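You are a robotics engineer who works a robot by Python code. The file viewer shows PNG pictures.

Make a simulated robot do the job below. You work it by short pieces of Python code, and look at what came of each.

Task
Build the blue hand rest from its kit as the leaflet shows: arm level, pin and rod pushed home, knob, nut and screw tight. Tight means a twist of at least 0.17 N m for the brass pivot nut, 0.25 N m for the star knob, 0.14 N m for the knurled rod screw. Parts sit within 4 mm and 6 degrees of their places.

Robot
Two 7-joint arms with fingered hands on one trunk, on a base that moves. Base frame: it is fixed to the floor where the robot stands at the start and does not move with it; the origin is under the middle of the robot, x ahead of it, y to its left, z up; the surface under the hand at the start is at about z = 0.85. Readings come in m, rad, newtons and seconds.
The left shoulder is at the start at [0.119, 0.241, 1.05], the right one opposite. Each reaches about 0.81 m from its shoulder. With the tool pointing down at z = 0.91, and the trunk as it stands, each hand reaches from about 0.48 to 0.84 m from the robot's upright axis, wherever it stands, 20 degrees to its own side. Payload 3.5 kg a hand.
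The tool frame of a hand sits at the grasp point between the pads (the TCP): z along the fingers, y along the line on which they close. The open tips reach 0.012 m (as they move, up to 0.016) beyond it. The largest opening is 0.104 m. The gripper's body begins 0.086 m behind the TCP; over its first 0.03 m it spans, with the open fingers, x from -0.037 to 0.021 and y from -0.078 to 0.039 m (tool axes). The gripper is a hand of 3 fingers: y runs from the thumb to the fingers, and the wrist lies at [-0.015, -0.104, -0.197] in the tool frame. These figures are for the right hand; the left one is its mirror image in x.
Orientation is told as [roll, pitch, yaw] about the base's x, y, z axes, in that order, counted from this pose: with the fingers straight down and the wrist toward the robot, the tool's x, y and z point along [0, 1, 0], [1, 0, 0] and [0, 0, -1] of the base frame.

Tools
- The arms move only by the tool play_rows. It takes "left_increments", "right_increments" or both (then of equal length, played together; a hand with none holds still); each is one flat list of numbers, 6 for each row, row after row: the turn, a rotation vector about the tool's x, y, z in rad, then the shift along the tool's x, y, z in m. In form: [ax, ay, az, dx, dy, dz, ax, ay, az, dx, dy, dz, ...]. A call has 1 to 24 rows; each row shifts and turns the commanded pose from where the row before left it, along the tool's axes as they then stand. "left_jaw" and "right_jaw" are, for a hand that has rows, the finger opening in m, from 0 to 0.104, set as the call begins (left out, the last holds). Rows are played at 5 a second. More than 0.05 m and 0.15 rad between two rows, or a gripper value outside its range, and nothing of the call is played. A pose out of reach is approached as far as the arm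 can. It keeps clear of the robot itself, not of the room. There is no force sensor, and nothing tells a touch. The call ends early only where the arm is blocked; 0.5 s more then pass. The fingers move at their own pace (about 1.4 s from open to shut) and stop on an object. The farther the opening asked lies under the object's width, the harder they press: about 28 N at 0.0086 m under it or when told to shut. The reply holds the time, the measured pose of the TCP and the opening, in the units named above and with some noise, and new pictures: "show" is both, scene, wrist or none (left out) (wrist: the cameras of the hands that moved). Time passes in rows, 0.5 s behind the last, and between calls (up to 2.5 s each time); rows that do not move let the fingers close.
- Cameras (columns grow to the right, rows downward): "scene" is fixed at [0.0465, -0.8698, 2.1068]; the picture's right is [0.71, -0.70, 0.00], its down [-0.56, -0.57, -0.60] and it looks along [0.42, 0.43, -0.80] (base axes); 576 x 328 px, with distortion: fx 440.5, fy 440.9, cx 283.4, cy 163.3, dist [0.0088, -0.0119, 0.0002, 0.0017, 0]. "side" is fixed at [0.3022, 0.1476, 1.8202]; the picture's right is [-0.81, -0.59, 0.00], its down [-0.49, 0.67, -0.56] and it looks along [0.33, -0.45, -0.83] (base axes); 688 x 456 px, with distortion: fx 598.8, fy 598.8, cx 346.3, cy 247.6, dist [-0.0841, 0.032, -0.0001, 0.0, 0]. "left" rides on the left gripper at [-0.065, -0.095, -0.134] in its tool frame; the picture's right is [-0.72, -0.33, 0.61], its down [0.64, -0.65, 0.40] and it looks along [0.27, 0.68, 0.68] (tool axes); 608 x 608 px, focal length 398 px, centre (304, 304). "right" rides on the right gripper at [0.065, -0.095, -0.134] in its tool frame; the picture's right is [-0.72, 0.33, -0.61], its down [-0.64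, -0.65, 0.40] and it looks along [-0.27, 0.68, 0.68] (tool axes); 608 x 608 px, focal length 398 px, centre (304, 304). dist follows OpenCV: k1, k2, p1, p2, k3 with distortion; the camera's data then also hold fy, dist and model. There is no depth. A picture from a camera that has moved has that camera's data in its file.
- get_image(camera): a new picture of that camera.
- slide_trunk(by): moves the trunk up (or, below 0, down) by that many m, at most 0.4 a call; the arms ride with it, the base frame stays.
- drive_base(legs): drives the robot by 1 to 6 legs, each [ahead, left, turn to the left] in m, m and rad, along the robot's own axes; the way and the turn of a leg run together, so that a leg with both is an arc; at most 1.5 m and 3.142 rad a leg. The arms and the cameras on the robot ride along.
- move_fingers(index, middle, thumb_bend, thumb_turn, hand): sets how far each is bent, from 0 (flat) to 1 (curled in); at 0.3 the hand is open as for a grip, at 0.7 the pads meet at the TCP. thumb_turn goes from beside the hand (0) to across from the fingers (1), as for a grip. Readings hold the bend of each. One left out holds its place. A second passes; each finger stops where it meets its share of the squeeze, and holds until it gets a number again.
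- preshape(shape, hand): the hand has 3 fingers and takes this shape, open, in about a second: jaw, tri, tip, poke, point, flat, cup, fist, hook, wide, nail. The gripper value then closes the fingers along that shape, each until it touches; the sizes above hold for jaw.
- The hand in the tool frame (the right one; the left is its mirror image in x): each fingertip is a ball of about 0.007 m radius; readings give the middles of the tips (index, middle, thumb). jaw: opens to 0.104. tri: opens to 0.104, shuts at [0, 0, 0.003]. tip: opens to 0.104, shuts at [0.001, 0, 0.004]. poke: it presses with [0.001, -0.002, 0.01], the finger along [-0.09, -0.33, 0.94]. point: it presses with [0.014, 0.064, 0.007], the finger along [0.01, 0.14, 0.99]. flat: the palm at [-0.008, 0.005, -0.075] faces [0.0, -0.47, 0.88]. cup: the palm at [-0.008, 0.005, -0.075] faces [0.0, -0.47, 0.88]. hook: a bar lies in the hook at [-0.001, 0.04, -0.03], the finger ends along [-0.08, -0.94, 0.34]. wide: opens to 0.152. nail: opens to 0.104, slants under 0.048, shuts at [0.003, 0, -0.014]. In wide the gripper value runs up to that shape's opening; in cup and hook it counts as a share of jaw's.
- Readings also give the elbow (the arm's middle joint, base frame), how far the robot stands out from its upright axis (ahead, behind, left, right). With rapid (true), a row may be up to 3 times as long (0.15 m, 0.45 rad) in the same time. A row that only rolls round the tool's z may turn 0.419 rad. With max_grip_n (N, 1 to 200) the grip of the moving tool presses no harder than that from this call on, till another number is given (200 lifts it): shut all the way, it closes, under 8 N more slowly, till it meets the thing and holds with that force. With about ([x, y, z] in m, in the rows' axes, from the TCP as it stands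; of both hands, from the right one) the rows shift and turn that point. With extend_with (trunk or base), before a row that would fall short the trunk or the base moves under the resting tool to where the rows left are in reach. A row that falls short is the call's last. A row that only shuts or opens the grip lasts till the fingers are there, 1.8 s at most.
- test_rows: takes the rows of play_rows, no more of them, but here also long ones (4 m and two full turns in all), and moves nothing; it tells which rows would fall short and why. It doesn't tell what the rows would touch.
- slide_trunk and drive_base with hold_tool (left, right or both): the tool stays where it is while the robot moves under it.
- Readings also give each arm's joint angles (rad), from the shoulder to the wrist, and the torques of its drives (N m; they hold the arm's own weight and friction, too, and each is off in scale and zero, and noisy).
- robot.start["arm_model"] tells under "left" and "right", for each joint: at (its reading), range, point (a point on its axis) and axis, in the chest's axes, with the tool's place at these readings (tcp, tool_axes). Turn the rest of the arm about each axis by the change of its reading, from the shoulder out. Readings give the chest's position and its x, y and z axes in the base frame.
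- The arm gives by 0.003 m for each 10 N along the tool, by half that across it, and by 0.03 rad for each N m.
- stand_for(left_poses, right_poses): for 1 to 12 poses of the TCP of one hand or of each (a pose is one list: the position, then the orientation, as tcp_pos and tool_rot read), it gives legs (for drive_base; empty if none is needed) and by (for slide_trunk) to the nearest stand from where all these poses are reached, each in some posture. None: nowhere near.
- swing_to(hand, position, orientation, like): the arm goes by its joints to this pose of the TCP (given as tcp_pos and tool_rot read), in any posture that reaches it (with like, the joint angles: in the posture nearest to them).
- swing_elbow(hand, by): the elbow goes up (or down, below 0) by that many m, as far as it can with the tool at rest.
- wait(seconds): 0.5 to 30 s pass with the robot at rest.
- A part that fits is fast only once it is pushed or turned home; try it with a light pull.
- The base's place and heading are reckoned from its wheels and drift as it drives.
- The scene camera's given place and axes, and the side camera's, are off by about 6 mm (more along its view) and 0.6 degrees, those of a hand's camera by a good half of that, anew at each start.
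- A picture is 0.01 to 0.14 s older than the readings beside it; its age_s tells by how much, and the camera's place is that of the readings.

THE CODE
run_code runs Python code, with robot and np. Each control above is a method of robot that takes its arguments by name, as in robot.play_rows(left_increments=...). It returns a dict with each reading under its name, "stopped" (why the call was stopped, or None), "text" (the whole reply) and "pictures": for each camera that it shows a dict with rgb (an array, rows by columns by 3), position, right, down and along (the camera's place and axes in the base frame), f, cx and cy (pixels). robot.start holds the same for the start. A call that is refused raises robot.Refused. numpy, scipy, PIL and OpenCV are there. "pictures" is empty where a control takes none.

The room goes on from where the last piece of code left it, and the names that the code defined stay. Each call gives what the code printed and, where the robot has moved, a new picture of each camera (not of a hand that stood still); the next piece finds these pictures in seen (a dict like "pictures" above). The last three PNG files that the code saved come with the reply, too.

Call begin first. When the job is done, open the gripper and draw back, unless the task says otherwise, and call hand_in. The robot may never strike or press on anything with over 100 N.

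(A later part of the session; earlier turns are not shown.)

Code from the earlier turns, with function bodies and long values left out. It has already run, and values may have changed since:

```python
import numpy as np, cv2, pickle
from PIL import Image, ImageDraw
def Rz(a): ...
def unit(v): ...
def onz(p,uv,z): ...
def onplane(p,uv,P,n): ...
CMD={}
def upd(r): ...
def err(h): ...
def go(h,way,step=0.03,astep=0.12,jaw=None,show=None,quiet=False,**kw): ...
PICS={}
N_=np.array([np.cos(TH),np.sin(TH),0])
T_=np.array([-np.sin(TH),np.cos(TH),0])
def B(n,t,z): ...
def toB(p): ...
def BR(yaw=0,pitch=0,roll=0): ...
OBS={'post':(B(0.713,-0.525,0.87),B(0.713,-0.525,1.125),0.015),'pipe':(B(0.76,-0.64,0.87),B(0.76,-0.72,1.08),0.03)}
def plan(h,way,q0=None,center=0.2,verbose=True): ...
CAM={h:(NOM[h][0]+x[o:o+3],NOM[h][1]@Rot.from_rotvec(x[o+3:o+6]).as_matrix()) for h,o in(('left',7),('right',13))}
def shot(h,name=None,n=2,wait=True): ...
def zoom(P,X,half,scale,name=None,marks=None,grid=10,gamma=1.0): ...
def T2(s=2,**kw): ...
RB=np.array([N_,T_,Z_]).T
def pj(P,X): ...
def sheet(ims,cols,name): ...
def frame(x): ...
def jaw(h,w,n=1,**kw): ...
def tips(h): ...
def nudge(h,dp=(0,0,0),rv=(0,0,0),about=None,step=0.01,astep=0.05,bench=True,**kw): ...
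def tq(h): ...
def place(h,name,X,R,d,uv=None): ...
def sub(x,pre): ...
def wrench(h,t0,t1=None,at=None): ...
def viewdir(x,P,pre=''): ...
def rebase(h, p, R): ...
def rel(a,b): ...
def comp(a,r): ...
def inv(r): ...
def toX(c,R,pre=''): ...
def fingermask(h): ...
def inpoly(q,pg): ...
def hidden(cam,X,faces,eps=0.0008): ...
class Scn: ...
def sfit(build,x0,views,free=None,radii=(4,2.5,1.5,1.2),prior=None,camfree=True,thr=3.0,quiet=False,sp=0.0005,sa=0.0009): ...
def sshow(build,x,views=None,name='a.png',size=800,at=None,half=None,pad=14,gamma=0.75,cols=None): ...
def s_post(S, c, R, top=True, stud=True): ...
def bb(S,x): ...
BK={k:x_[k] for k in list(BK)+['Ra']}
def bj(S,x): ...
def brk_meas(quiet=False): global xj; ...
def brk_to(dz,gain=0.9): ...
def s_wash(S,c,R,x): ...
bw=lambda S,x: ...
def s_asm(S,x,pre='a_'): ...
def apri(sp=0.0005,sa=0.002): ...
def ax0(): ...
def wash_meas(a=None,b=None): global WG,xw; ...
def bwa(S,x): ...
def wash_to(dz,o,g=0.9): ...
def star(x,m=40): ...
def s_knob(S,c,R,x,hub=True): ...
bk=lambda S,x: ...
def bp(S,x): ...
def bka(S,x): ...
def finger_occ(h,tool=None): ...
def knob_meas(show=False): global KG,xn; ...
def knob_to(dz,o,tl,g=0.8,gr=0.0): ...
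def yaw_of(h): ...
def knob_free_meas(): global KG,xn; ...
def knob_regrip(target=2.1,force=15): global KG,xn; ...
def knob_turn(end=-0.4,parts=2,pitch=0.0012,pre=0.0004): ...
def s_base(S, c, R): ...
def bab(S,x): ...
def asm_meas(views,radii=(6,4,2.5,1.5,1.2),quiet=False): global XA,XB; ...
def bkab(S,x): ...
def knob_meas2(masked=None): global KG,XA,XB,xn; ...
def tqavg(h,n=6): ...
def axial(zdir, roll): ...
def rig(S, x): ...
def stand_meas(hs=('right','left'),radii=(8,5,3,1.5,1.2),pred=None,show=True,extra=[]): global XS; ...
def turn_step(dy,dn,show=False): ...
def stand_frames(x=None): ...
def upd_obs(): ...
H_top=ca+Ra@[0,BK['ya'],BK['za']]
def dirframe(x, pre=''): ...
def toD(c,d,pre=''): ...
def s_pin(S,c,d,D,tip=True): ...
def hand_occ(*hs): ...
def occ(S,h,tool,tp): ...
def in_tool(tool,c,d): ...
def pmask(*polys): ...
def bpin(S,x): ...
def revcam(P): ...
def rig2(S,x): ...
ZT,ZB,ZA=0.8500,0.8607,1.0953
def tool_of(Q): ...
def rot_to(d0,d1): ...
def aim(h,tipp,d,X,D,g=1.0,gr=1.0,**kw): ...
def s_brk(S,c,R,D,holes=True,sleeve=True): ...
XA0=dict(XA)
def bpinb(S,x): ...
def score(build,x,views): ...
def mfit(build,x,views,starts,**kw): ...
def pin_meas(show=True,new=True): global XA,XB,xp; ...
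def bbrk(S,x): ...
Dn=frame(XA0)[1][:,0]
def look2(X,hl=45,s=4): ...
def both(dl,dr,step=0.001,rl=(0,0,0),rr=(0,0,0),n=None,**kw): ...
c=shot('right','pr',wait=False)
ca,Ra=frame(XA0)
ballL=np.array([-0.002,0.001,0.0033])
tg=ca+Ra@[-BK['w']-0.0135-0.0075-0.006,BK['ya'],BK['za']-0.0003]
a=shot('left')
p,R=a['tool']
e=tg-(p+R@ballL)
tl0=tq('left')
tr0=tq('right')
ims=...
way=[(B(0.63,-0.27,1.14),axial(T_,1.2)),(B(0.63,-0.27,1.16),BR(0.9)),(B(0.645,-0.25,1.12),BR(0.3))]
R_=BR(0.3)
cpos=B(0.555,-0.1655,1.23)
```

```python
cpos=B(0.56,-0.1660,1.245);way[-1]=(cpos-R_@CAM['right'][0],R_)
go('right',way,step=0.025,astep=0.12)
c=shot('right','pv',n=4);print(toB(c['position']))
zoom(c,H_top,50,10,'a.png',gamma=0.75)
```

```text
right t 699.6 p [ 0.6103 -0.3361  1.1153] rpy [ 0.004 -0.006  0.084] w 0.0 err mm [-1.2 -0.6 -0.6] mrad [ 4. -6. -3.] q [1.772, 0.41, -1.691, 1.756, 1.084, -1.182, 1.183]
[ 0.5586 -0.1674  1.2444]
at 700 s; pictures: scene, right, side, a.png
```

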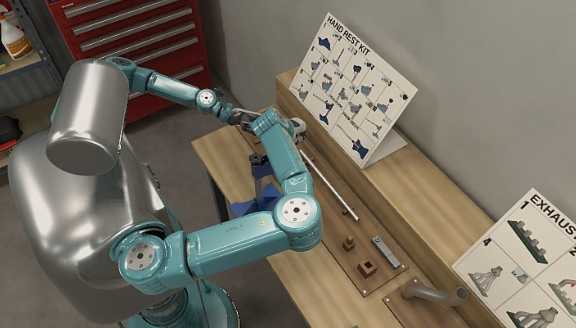

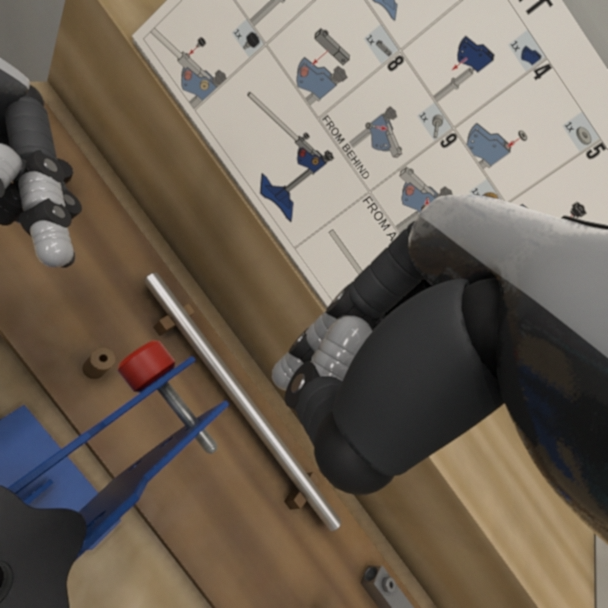

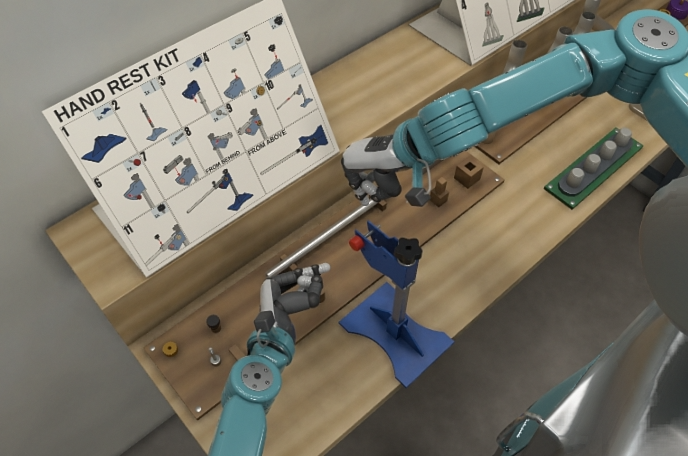

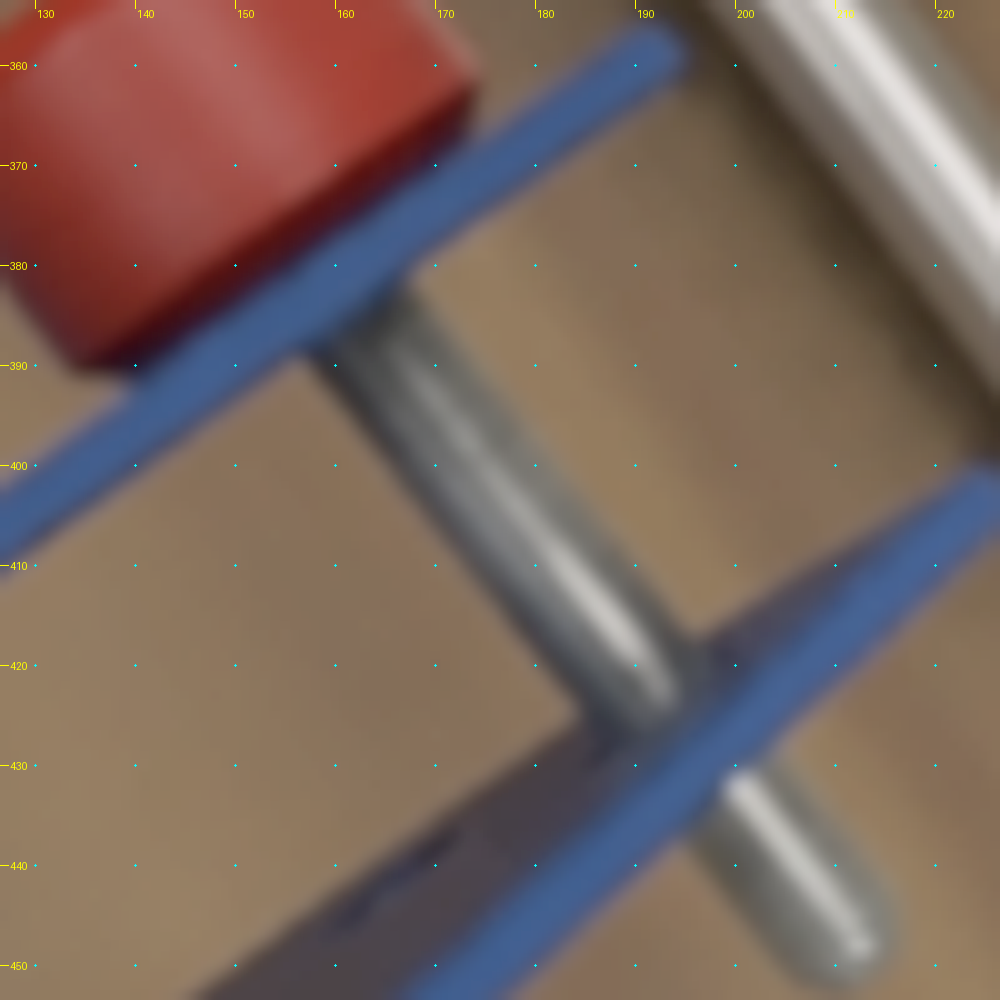

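```python
go('right',[(B(0.68,-0.20,1.15),BR(0.0))],step=0.02,quiet=True)
upd(robot.preshape(shape='tri',hand='right'));jaw('right',0.036,5);tips('right')
p,R=place('left','',B(0.68,-0.20,1.20),axial(-T_,0.4),0.26,(440,300));print(toB(p))
go('left',[(p,R)],step=0.02,quiet=True)
a=shot('left','hp');c=shot('right',wait=False);p,R=c['tool']
def ortho(P,o,U,V,u0,u1,v0,v1,S=4000,grid=0.01,gamma=0.8):
    us=np.arange(u0,u1,1/S);vs=np.arange(v1,v0,-1/S);X=o+us[None,:,None]*U+vs[:,None,None]*V
    uv=pj(P,X.reshape(-1,3)).reshape(len(vs),len(us),2).astype(np.float32)
    im=cv2.remap(np.asarray(P['rgb'],np.uint8),uv[...,0],uv[...,1],cv2.INTER_CUBIC);im=Image.fromarray((255*(im/255.)**gamma).astype(np.uint8));d=ImageDraw.Draw(im)
    for u in np.arange(np.ceil(u0/grid),u1/grid)*grid:
        d.text(((u-u0)*S+2,2),'%d'%round(u*1000),fill=(255,255,0))
        for v in np.arange(np.ceil(v0/grid),v1/grid)*grid:
            X,Y=(u-u0)*S,(v1-v)*S;d.ellipse([X-1,Y-1,X+1,Y+1],fill=(0,255,255))
    for v in np.arange(np.ceil(v0/grid),v1/grid)*grid: d.text((2,(v1-v)*S-5),'%d'%round(v*1000),fill=(255,255,0))
    return im
ortho(a,p+R[:,0]*0.009,R[:,1],-R[:,2],-0.12,0.08,-0.03,0.2).save('a.png');print(R.T@(a['position']-p))
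```

```text
tri w 0.0348 [[0.0085, 0.0255, 0.0044], [-0.0086, 0.0245, 0.0038], [0.0003, -0.0254, 0.0031]] [0.56, 0.56, 0.57, 1.0]
[ 0.6105 -0.1122  1.166 ]
[ 0.2195 -0.1302 -0.1077]
at 707 s; pictures: scene, right, left, side, a.png
```

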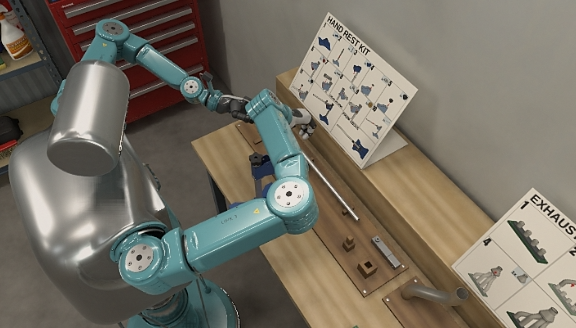

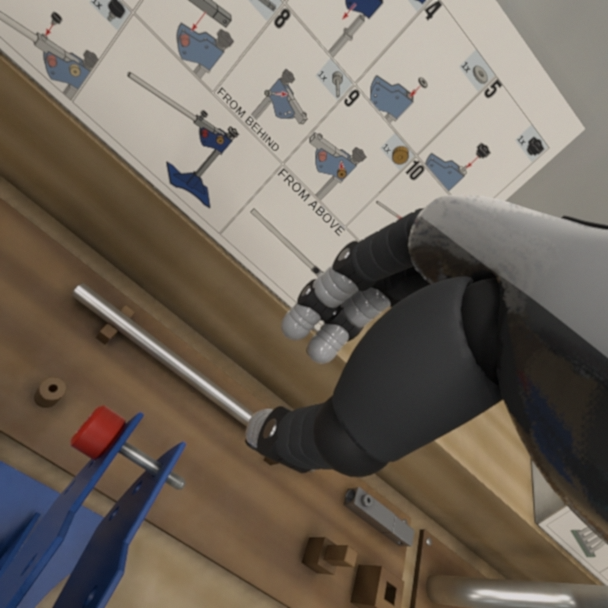

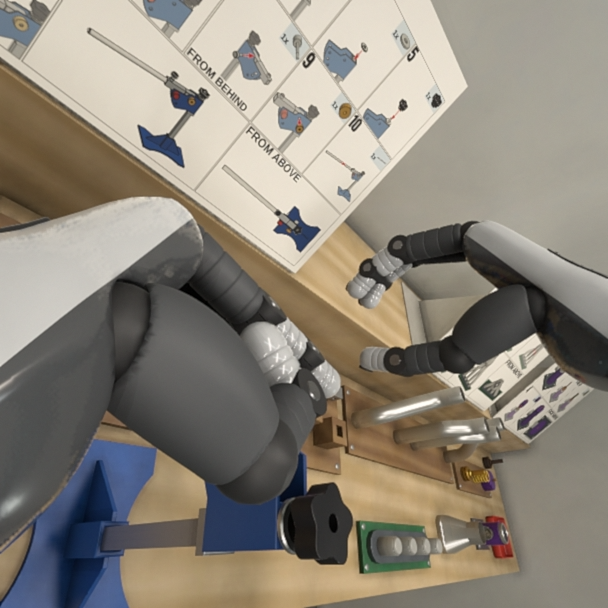

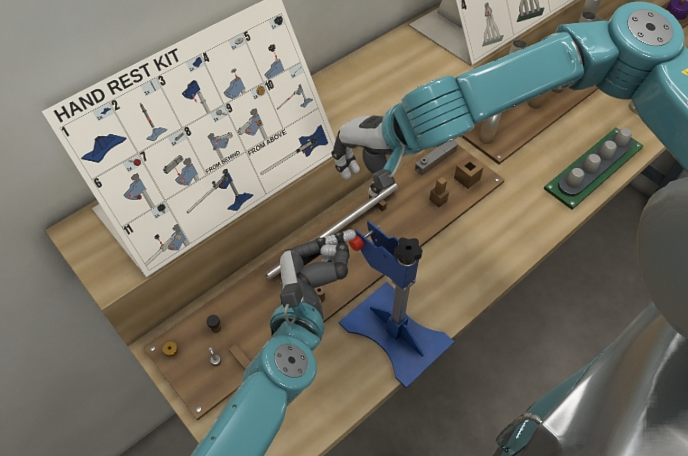

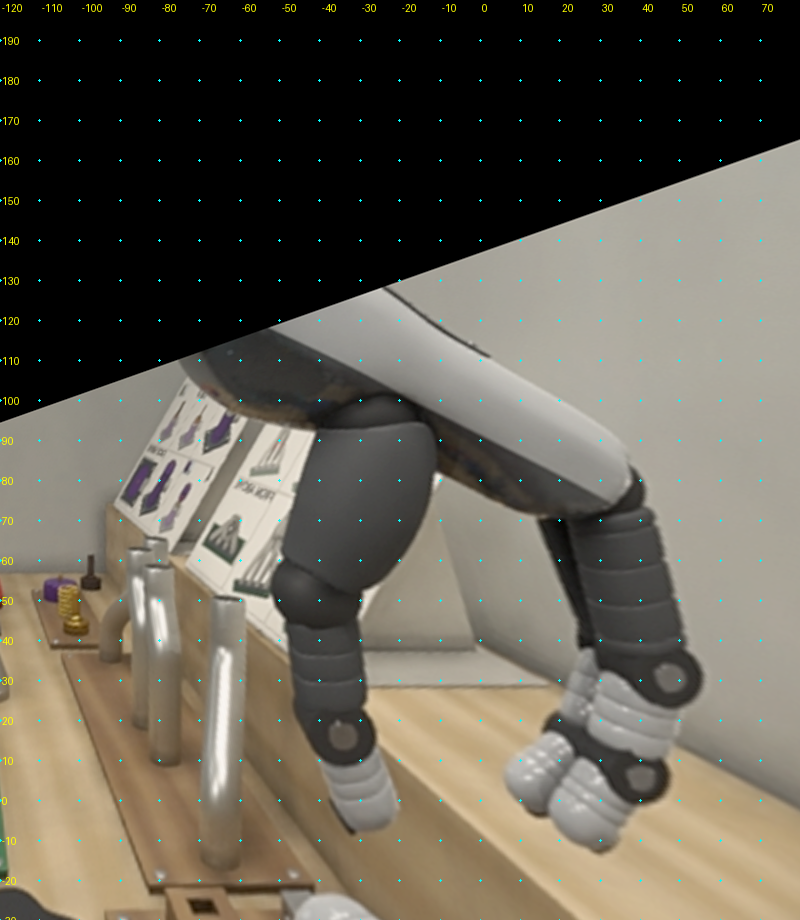

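```python
go('left',[(B(0.60,-0.02,1.15),None)],step=0.03,quiet=True)
Xarm=B(0.79,-0.53,0.872)
poses=[]
for nm,R,dd,uv in[('m1',BR(0.0),0.26,(170,330)),('m2',BR(0.7),0.25,(170,330)),('m3',BR(1.3),0.25,(150,330))]:
    p,R=place('right','',Xarm,R,dd,uv);poses.append((nm,p,R));print(nm,toB(p),toB(p+R@CAM['right'][0]))
OBS['hold']=(B(0.71,-0.45,0.86),B(0.71,-0.45,0.92),0.02)
plan('right',[(B(0.68,-0.40,1.13),BR(0.0))]+[(p,R) for _,p,R in poses])
```

```text
m1 [ 0.7541 -0.5759  0.9674] [ 0.66   -0.5126  1.0965]
m2 [ 0.7964 -0.5855  0.9587] [ 0.6836 -0.5977  1.0878]
m3 [ 0.8365 -0.569   0.9625] [ 0.7503 -0.6427  1.0916]
 plan [ 0.68 -0.4   1.13] clear 0.097 palm-post margin 0.60 err 0.0000 [ 1.64  0.9  -1.47  1.91  1.06 -1.33  1.05]
 plan [ 0.754 -0.576  0.967] clear 0.090 palm-pipe margin 0.66 err 0.0000 [ 1.12  0.92 -1.15  1.24  1.07 -0.85  0.36]
 plan [ 0.796 -0.586  0.959] clear 0.051 palm-pipe margin 0.05 err 0.0247 [ 1.34  0.45 -0.77  0.09  1.51 -1.13 -1.31]
 plan [ 0.837 -0.569  0.962] clear 0.061 palm-shelf margin 0.05 err 0.1087 [ 1.4   0.4  -0.75  0.09  1.41 -1.47 -1.75]
at 708 s; pictures: scene, left, side
```

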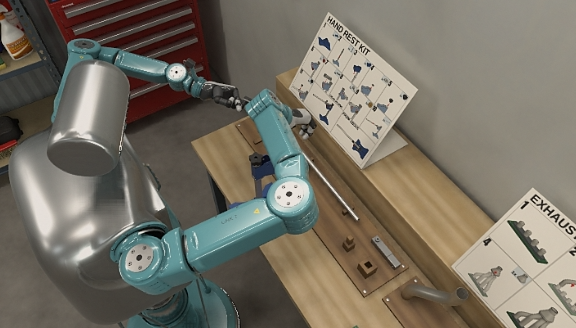

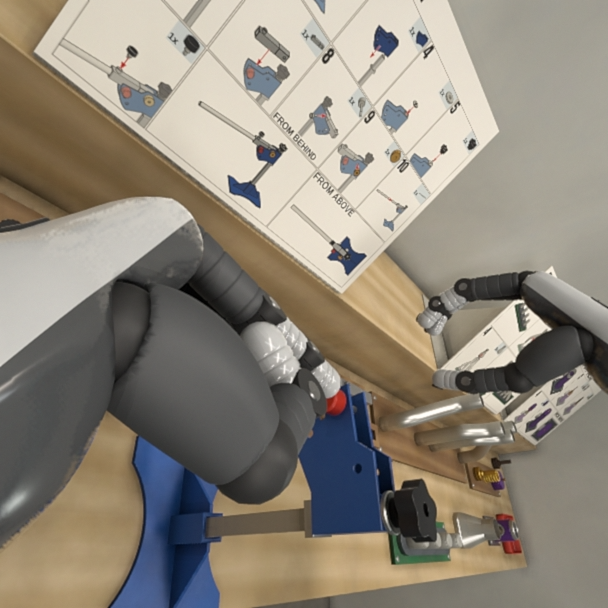

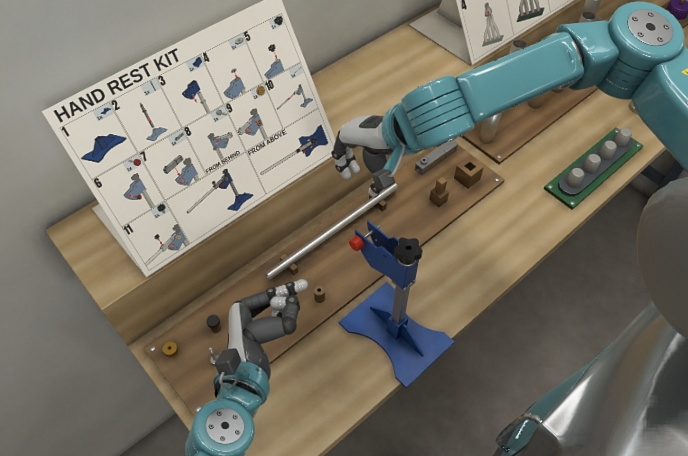

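```python
poses=[]
for nm,R,dd,uv in[('m1',BR(-0.7),0.27,(190,370)),('m2',BR(-0.1,0.25),0.25,(200,330)),('m3',BR(0.1),0.25,(170,330)),('m4',BR(0.0,-0.45),0.26,(200,420))]:
    p,R=place('right','',Xarm,R,dd,uv);poses.append((nm,p,R));print(nm,toB(p),toB(p+R@CAM['right'][0]))
res_=plan('right',[(B(0.69,-0.42,1.10),BR(0.0))]+[(p,R) for _,p,R in poses])
if min(r[0][0] for r in res_)>0.035 and max(r[2] for r in res_)<0.001 and max(toB(p)[0] for _,p,R in poses)<0.765:
    go('right',[(B(0.69,-0.42,1.10),BR(0.0))],quiet=True)
    for nm,p,R in poses:
        go('right',[(p,R)],step=0.025,quiet=True);shot('right',nm,n=3)
    sheet([zoom(k,Xarm,130,2.8,grid=20,gamma=0.75) for k,_,_ in poses],2,'a.png')
```

```text
m1 [ 0.7555 -0.5263  0.9793] [ 0.7243 -0.4173  1.1084]
m2 [ 0.7684 -0.5612  0.9593] [ 0.7157 -0.4922  1.1077]
m3 [ 0.7639 -0.5794  0.9587] [ 0.6639 -0.5258  1.0878]
m4 [ 0.7417 -0.528   0.9627] [ 0.6008 -0.4647  1.038 ]
 plan [ 0.69 -0.42  1.1 ] clear 0.096 palm-post margin 0.61 err 0.0000 [ 1.53  0.93 -1.43  1.87  1.   -1.26  0.99]
 plan [ 0.755 -0.526  0.979] clear 0.091 palm-shelf margin 0.69 err 0.0000 [ 1.25  0.74 -1.34  1.34  0.67 -1.32  1.39]
 plan [ 0.768 -0.561  0.959] clear 0.059 palm-shelf margin 0.77 err 0.0000 [ 1.26  0.64 -1.16  0.8   1.14 -1.1   0.24]
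 plan [ 0.764 -0.579  0.959] clear 0.068 palm-shelf margin 0.96 err 0.0000 [ 1.07  0.85 -1.03  1.11  1.15 -0.84  0.09]
 plan [ 0.742 -0.528  0.963] clear 0.079 palm-hold margin 0.87 err 0.0000 [ 0.59  0.95 -0.78  1.64  0.19 -0.59  0.98]
at 708 s; pictures: none, as the robot has not moved
```

```python
poses[1]=('m2',poses[1][1]+RB@[-0.02,0,0.005],poses[1][2]);poses[2]=('m3',poses[2][1]+RB@[-0.008,0.01,0.0],poses[2][2])
go('right',[(B(0.69,-0.42,1.10),BR(0.0))],quiet=True)
for nm,p,R in poses:
    go('right',[(p,R)],step=0.025,quiet=True);shot('right',nm,n=3)
sheet([zoom(k,Xarm,130,2.8,grid=20,gamma=0.75) for k,_,_ in poses],2,'a.png')
```

```text
at 718 s; pictures: scene, right, side, a.png
```

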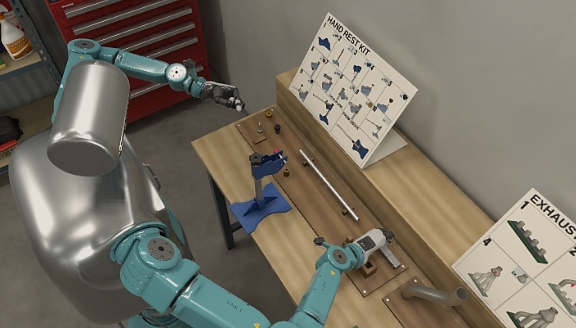

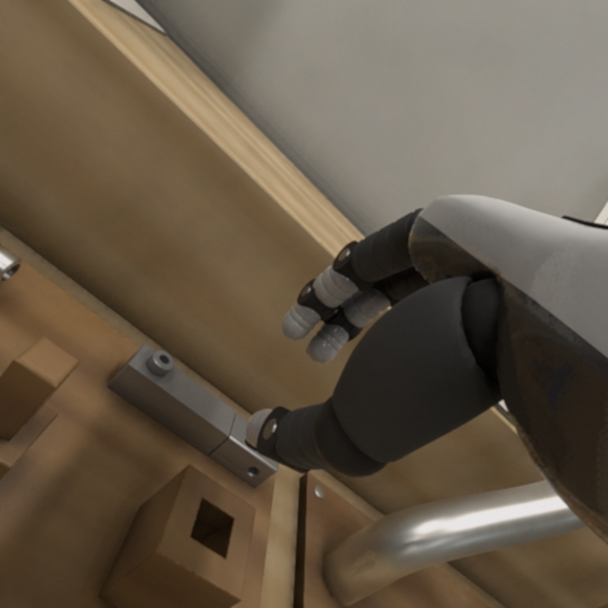

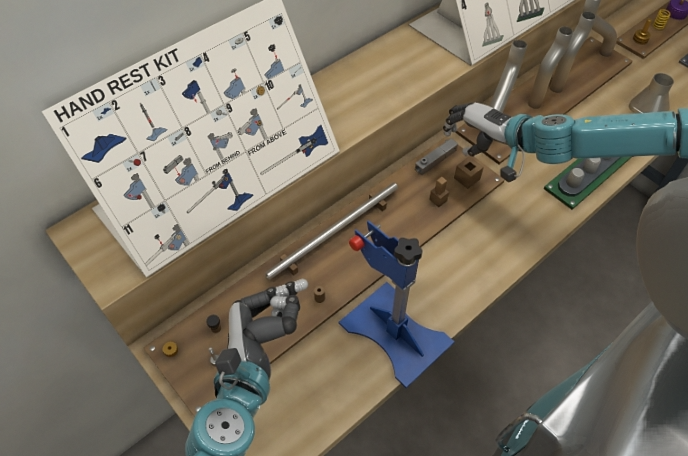

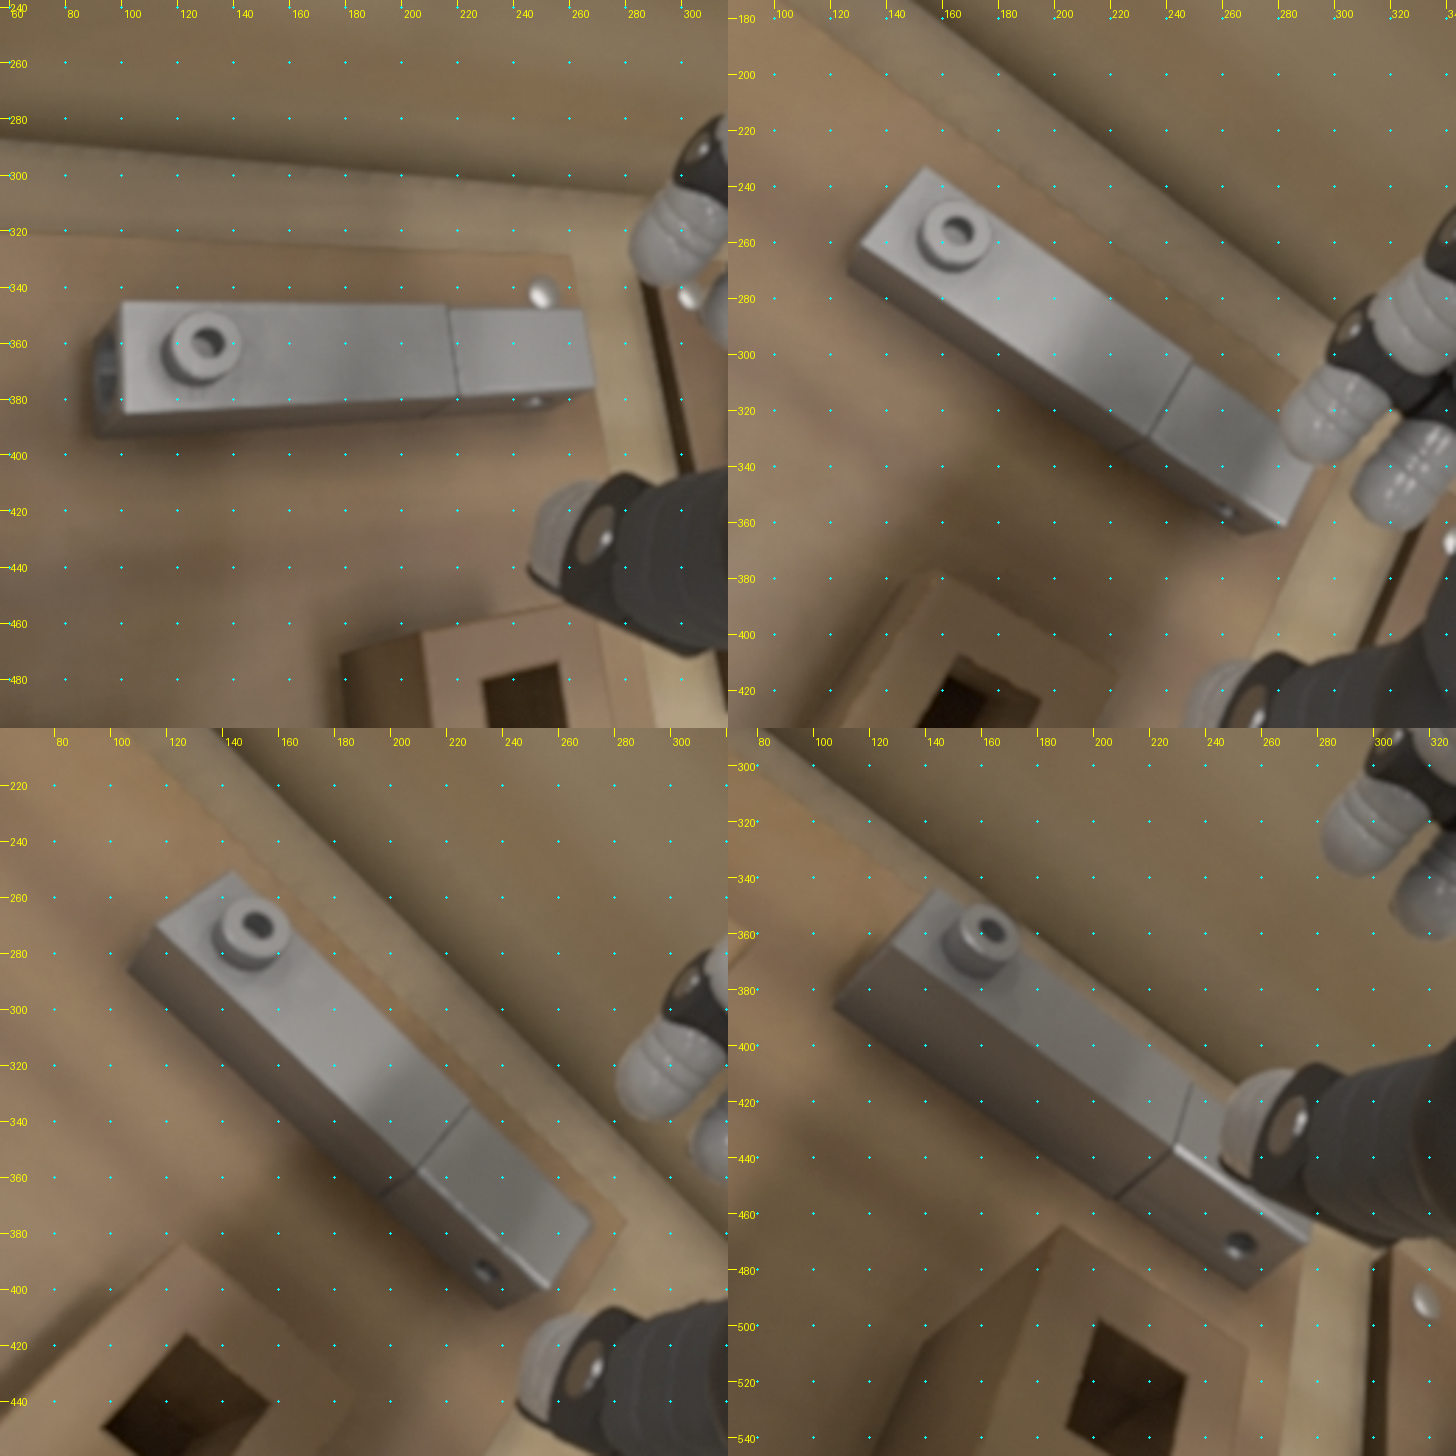

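```python
A=T2(m1=(100.5,345),m2=(154,233),m3=(144,250),m4=(144,344));B_=T2(m1=(101,385),m2=(131,260),m3=(116,269),m4=(128,363));C=T2(m1=(269,376),m2=(283,361),m3=(257,399),m4=(277,470))
Hh=T2(m4=(253,472),m3=(234,394),m1=(248,381));Bo=T2(m1=(131,360),m2=(165.5,256),m3=(153,270),m4=(164,359))
for k,uv in[('m1',(60,287)),('m1',(280,305.5)),('m2',(152,175)),('m2',(300,288)),('m3',(142,200)),('m3',(320,381)),('m4',(90,287))]: print(k,toB(onz(PICS[k],uv,ZT)))
print(type(A))
```

```text
[ 0.7983 -0.4239  0.9535] [44.3  9.6 21.6 27.5]
[ 0.7923 -0.4245  0.9501] [44.5  9.1 21.9 26.6]
[ 0.7991 -0.4576  0.9489] [47.2 11.2 25.8 23. ]
[ 0.8069 -0.4514  0.9419] [23.  30.2 45. ]
[ 0.7957 -0.4289  0.9546] [44.2  9.7 22.  26.6]
m1 [ 0.8522 -0.4631  0.85  ]
m1 [ 0.8517 -0.6359  0.85  ]
m2 [ 0.8526 -0.4501  0.85  ]
m2 [ 0.8514 -0.5845  0.85  ]
m3 [ 0.8558 -0.4418  0.85  ]
m3 [ 0.851  -0.6348  0.85  ]
m4 [ 0.8576 -0.4258  0.85  ]
<class 'numpy.ndarray'>
at 718 s; pictures: none, as the robot has not moved
```

```python
A=T2(1,m1=(100.5,345),m2=(154,233),m3=(144,250),m4=(144,344));B_=T2(1,m1=(101,385),m2=(131,260),m3=(116,269),m4=(128,363));C=T2(1,m1=(269,376),m2=(283,361),m3=(257,399),m4=(277,470))
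Hh=T2(1,m4=(253,472),m3=(234,394),m1=(248,381));Bo=T2(1,m1=(131,360),m2=(165.5,256),m3=(153,270),m4=(164,359))
for uv in[(72,0),(200,128),(330,254)]: print('shelf edge',toB(onplane(PICS['m4'],uv,B(0.852,0,0),N_)),toB(onz(PICS['m4'],uv,1.0)))
AR=dict(a=0.011,b=0.011,y0=-0.011,y1=0.105,ys=0.024,yb=0.09,rb=0.0068,hb=0.005,rs=0.003,rp=0.0035,ro=0.0075)
def s_arm(S,c,R,D,seam=True):
    a,b=D['a'],D['b']
    S.prism(c,R[:,2],R[:,0],R[:,1],[(b,a),(-b,a),(-b,-a),(b,-a)],D['y0'],D['y1'],6,22,crease=True,trim=(0.15,0.85))
    S.cyl(c+R@[0,D['yb'],b],c+R@[0,D['yb'],b+D['hb']],D['rb'],2,16)
    S.hole(c+R@[0,D['yb'],b+D['hb']],R[:,2],D['rs'],0,12)
    for sg in(1,-1): S.hole(c+R@[sg*a,0,0],sg*R[:,0],D['rp'],0,14)
    S.hole(c+R@[0,D['y1'],0],R[:,1],D['ro'],0,16)
def barm(S,x): s_arm(S,*frame(x),{**AR,**sub(x,'r_')})
yv=unit(B_-C);yaw=np.arctan2(-(yv@N_),yv@T_);c0=Hh+RB@Rz(yaw)@[0.011,0,0]
xm=dict(zip('ntz',toB(c0)),yaw=yaw,rx=0,ry=0);xm['z']=ZB+0.011
AR.update(y0=(C-c0)@yv,y1=(B_-c0)@yv,yb=(Bo-c0)@yv);print(xm,AR)
for k in('m1','m2','m3','m4'): PICS[k]['mask']=pmask([(608,200),(430,190),(400,215),(335,240),(278,300),(280,340),(315,368),(345,355),(322,400),(245,405),(238,445),(290,478),(375,480),(505,415),(541,494),(608,555)])
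RF=['a','b','y0','y1','yb','rb','hb','rs','rp']
x=dict(xm,**{'r_'+k:AR[k] for k in RF})
x=sfit(barm,x,['m1','m2','m3','m4'],radii=(4,2.5,1.5,1.2),prior={'rx':(0,0.003),'ry':(0,0.003)},sp=0.0008,sa=0.002)
sshow(barm,x,size=700)
```

```text
[ 0.803  -0.4766  0.8807] [0.5 0.3 0.  0.2]
[ 0.7804 -0.4759  0.8818] [0.3 0.3 0.4 0.3]
[ 0.7803 -0.5859  0.8812] [0.5 0.4 0.5 0.5]
[ 0.7798 -0.576   0.8692] [0.4 0.6 0.3]
[ 0.7913 -0.4896  0.8893] [0.3 0.4 0.3 0.1]
shelf edge [ 0.852  -0.3341  0.9891] [ 0.7947 -0.3637  1.    ]
shelf edge [ 0.852  -0.4196  0.9873] [ 0.7874 -0.431   1.    ]
shelf edge [ 0.852  -0.5277  0.9868] [ 0.7855 -0.5108  1.    ]
{'n': np.float64(0.7908449740508935), 't': np.float64(-0.5760030153894284), 'z': 0.8717, 'yaw': np.float64(-0.0009792357430870187), 'rx': 0, 'ry': 0} {'a': 0.011, 'b': 0.011, 'y0': np.float64(-0.009890161129695214), 'y1': np.float64(0.10012262230624798), 'ys': 0.024, 'yb': np.float64(0.08646996089156758), 'rb': 0.0068, 'hb': 0.005, 'rs': 0.003, 'rp': 0.0035, 'ro': 0.0075}
fit n=0.7903(1.0) t=-0.5758(0.9) z=0.8706(1.6) yaw=-0.0102(1.7) rx=0.0007(2.2) ry=-0.0037(2.3) r_a=0.0111(0.1) r_b=0.0109(0.1) r_y0=-0.0100(0.2) r_y1=0.0994(0.7) r_yb=0.0861(0.7) r_rb=0.0064(0.1) r_hb=0.0081(0.1) r_rs=0.0030(0.0) r_rp=0.0033(0.2) | used [126, 120, 124, 117] of [134, 136, 135, 145] rms 0.20
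at 718 s; pictures: a.png
```

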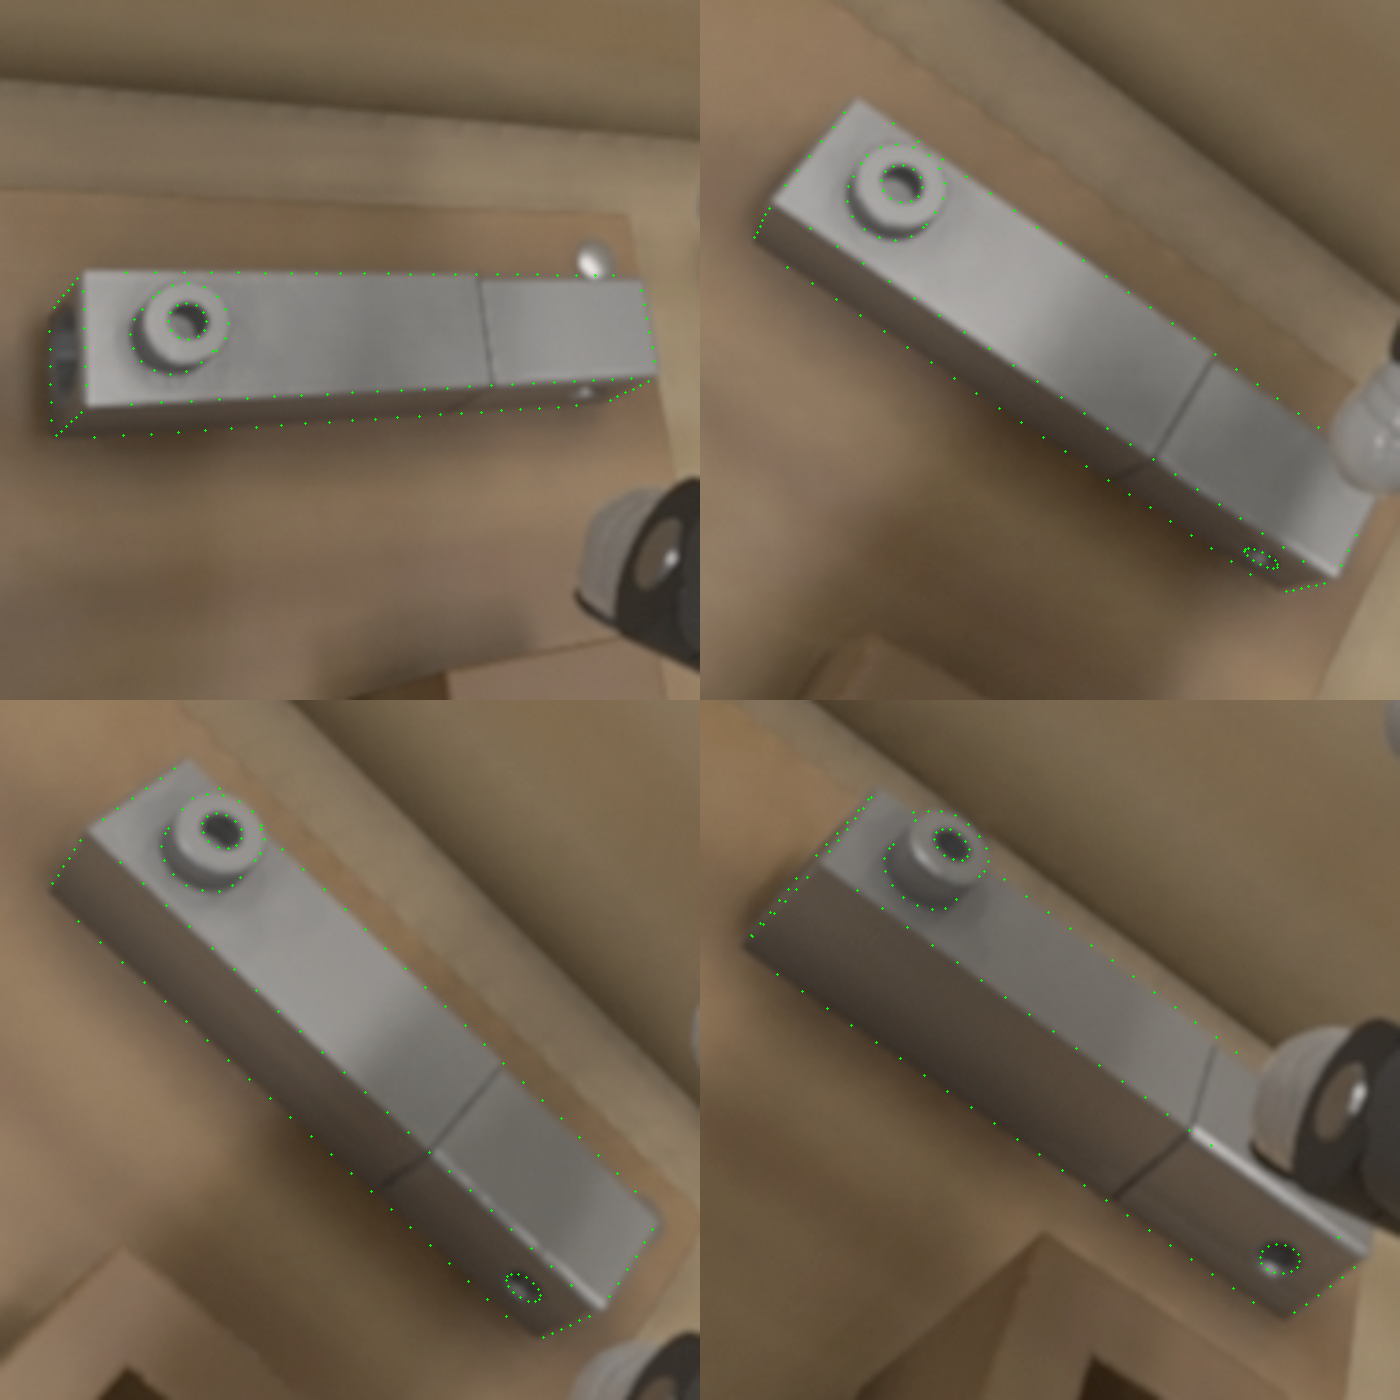

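```python
AR.update(sub(x,'r_'));AR.update(a=0.011,b=0.011,y1=0.0998,yb=0.0864);xm={k:x[k] for k in('n','t','z','yaw','rx','ry')}
go('right',[(B(0.70,-0.48,1.06),BR(0.0,-0.3)),(B(0.64,-0.36,1.12),BR(0.5,-0.3))],quiet=True)
CMD['left']=shot('left')['tool']
Xs=B(0.75,0.092,0.885)
poses=[]
for nm,R,dd,uv in[('n1',BR(-0.6),0.26,(440,320)),('n2',BR(0.35),0.27,(420,340)),('n3',BR(-0.1,-0.5),0.27,(420,400)),('n4',BR(-1.1,-0.3),0.26,(440,380))]:
    p,R=place('left','',Xs,R,dd,uv);poses.append((nm,p,R));print(nm,toB(p),toB(p+R@CAM['left'][0]))
res_=plan('left',[(B(0.64,0.08,1.08),BR(-0.6,-0.3))]+[(p,R) for _,p,R in poses])
```

```text
n1 [0.7434 0.1577 0.9776] [0.6323 0.1583 1.1071]
n2 [0.6966 0.1069 0.9862] [0.6315 0.0168 1.1157]
n3 [0.6827 0.1075 0.9747] [0.5343 0.0598 1.0442]
n4 [0.7533 0.1461 0.9795] [0.6405 0.2303 1.076 ]
 plan [0.64 0.08 1.08] clear 0.200 palm-brk margin 0.45 err 0.0000 [ 0.65  1.15 -0.59  2.06  1.17 -0.82  0.13]
 plan [0.743 0.158 0.978] clear 0.094 palm-shelf margin 0.63 err 0.0000 [ 0.99  0.78 -0.81  1.19  1.32 -1.04 -0.45]
 plan [0.697 0.107 0.986] clear 0.108 palm-shelf margin 0.61 err 0.0000 [ 1.01  0.82 -1.09  1.75  0.57 -1.39  1.2 ]
 plan [0.683 0.107 0.975] clear 0.120 palm-bench margin 0.55 err 0.0000 [ 0.58  1.06 -0.97  1.96 -0.09 -0.71  1.31]
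 plan [0.753 0.146 0.98 ] clear 0.074 palm-shelf margin 0.44 err 0.0000 [ 1.31  0.68 -1.48  0.58 -0.6   1.12  1.54]
at 721 s; pictures: scene, right, side
```

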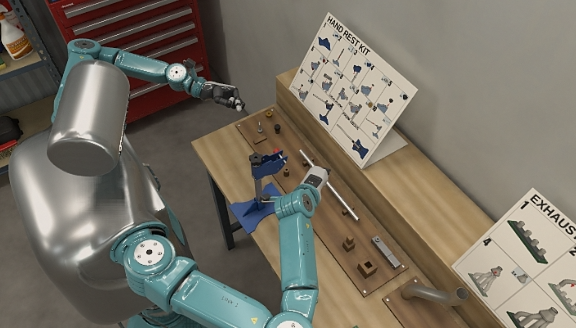

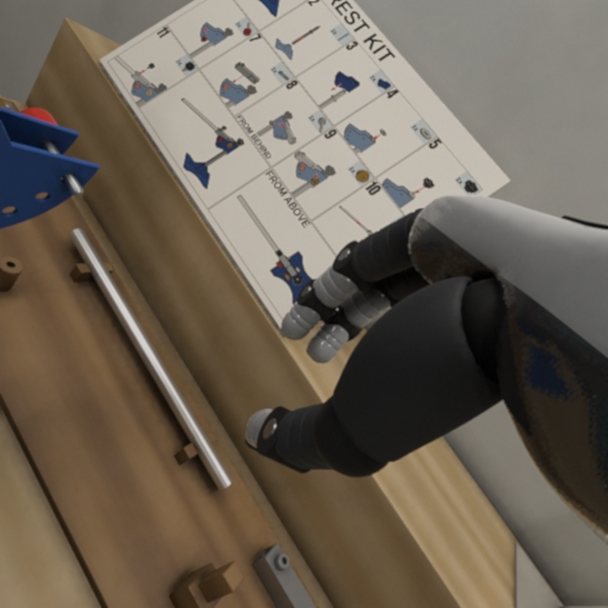

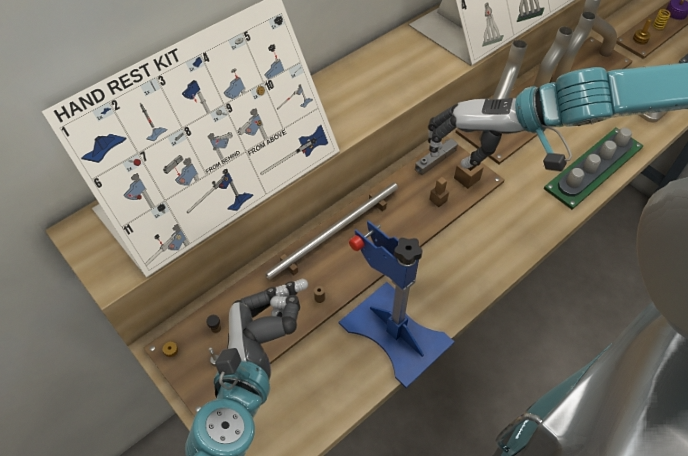

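```python
go('left',[(B(0.64,0.08,1.08),BR(-0.6,-0.3))],quiet=True)
for nm,p,R in [poses[0],poses[1],poses[2]]:
    go('left',[(p,R)],step=0.025,quiet=True);shot('left',nm,n=4)
sheet([zoom(k,Xs,125,3.0,grid=20,gamma=0.7) for k in('n1','n2','n3')],2,'a.png')
```

```text
at 732 s; pictures: scene, left, side, a.png
```

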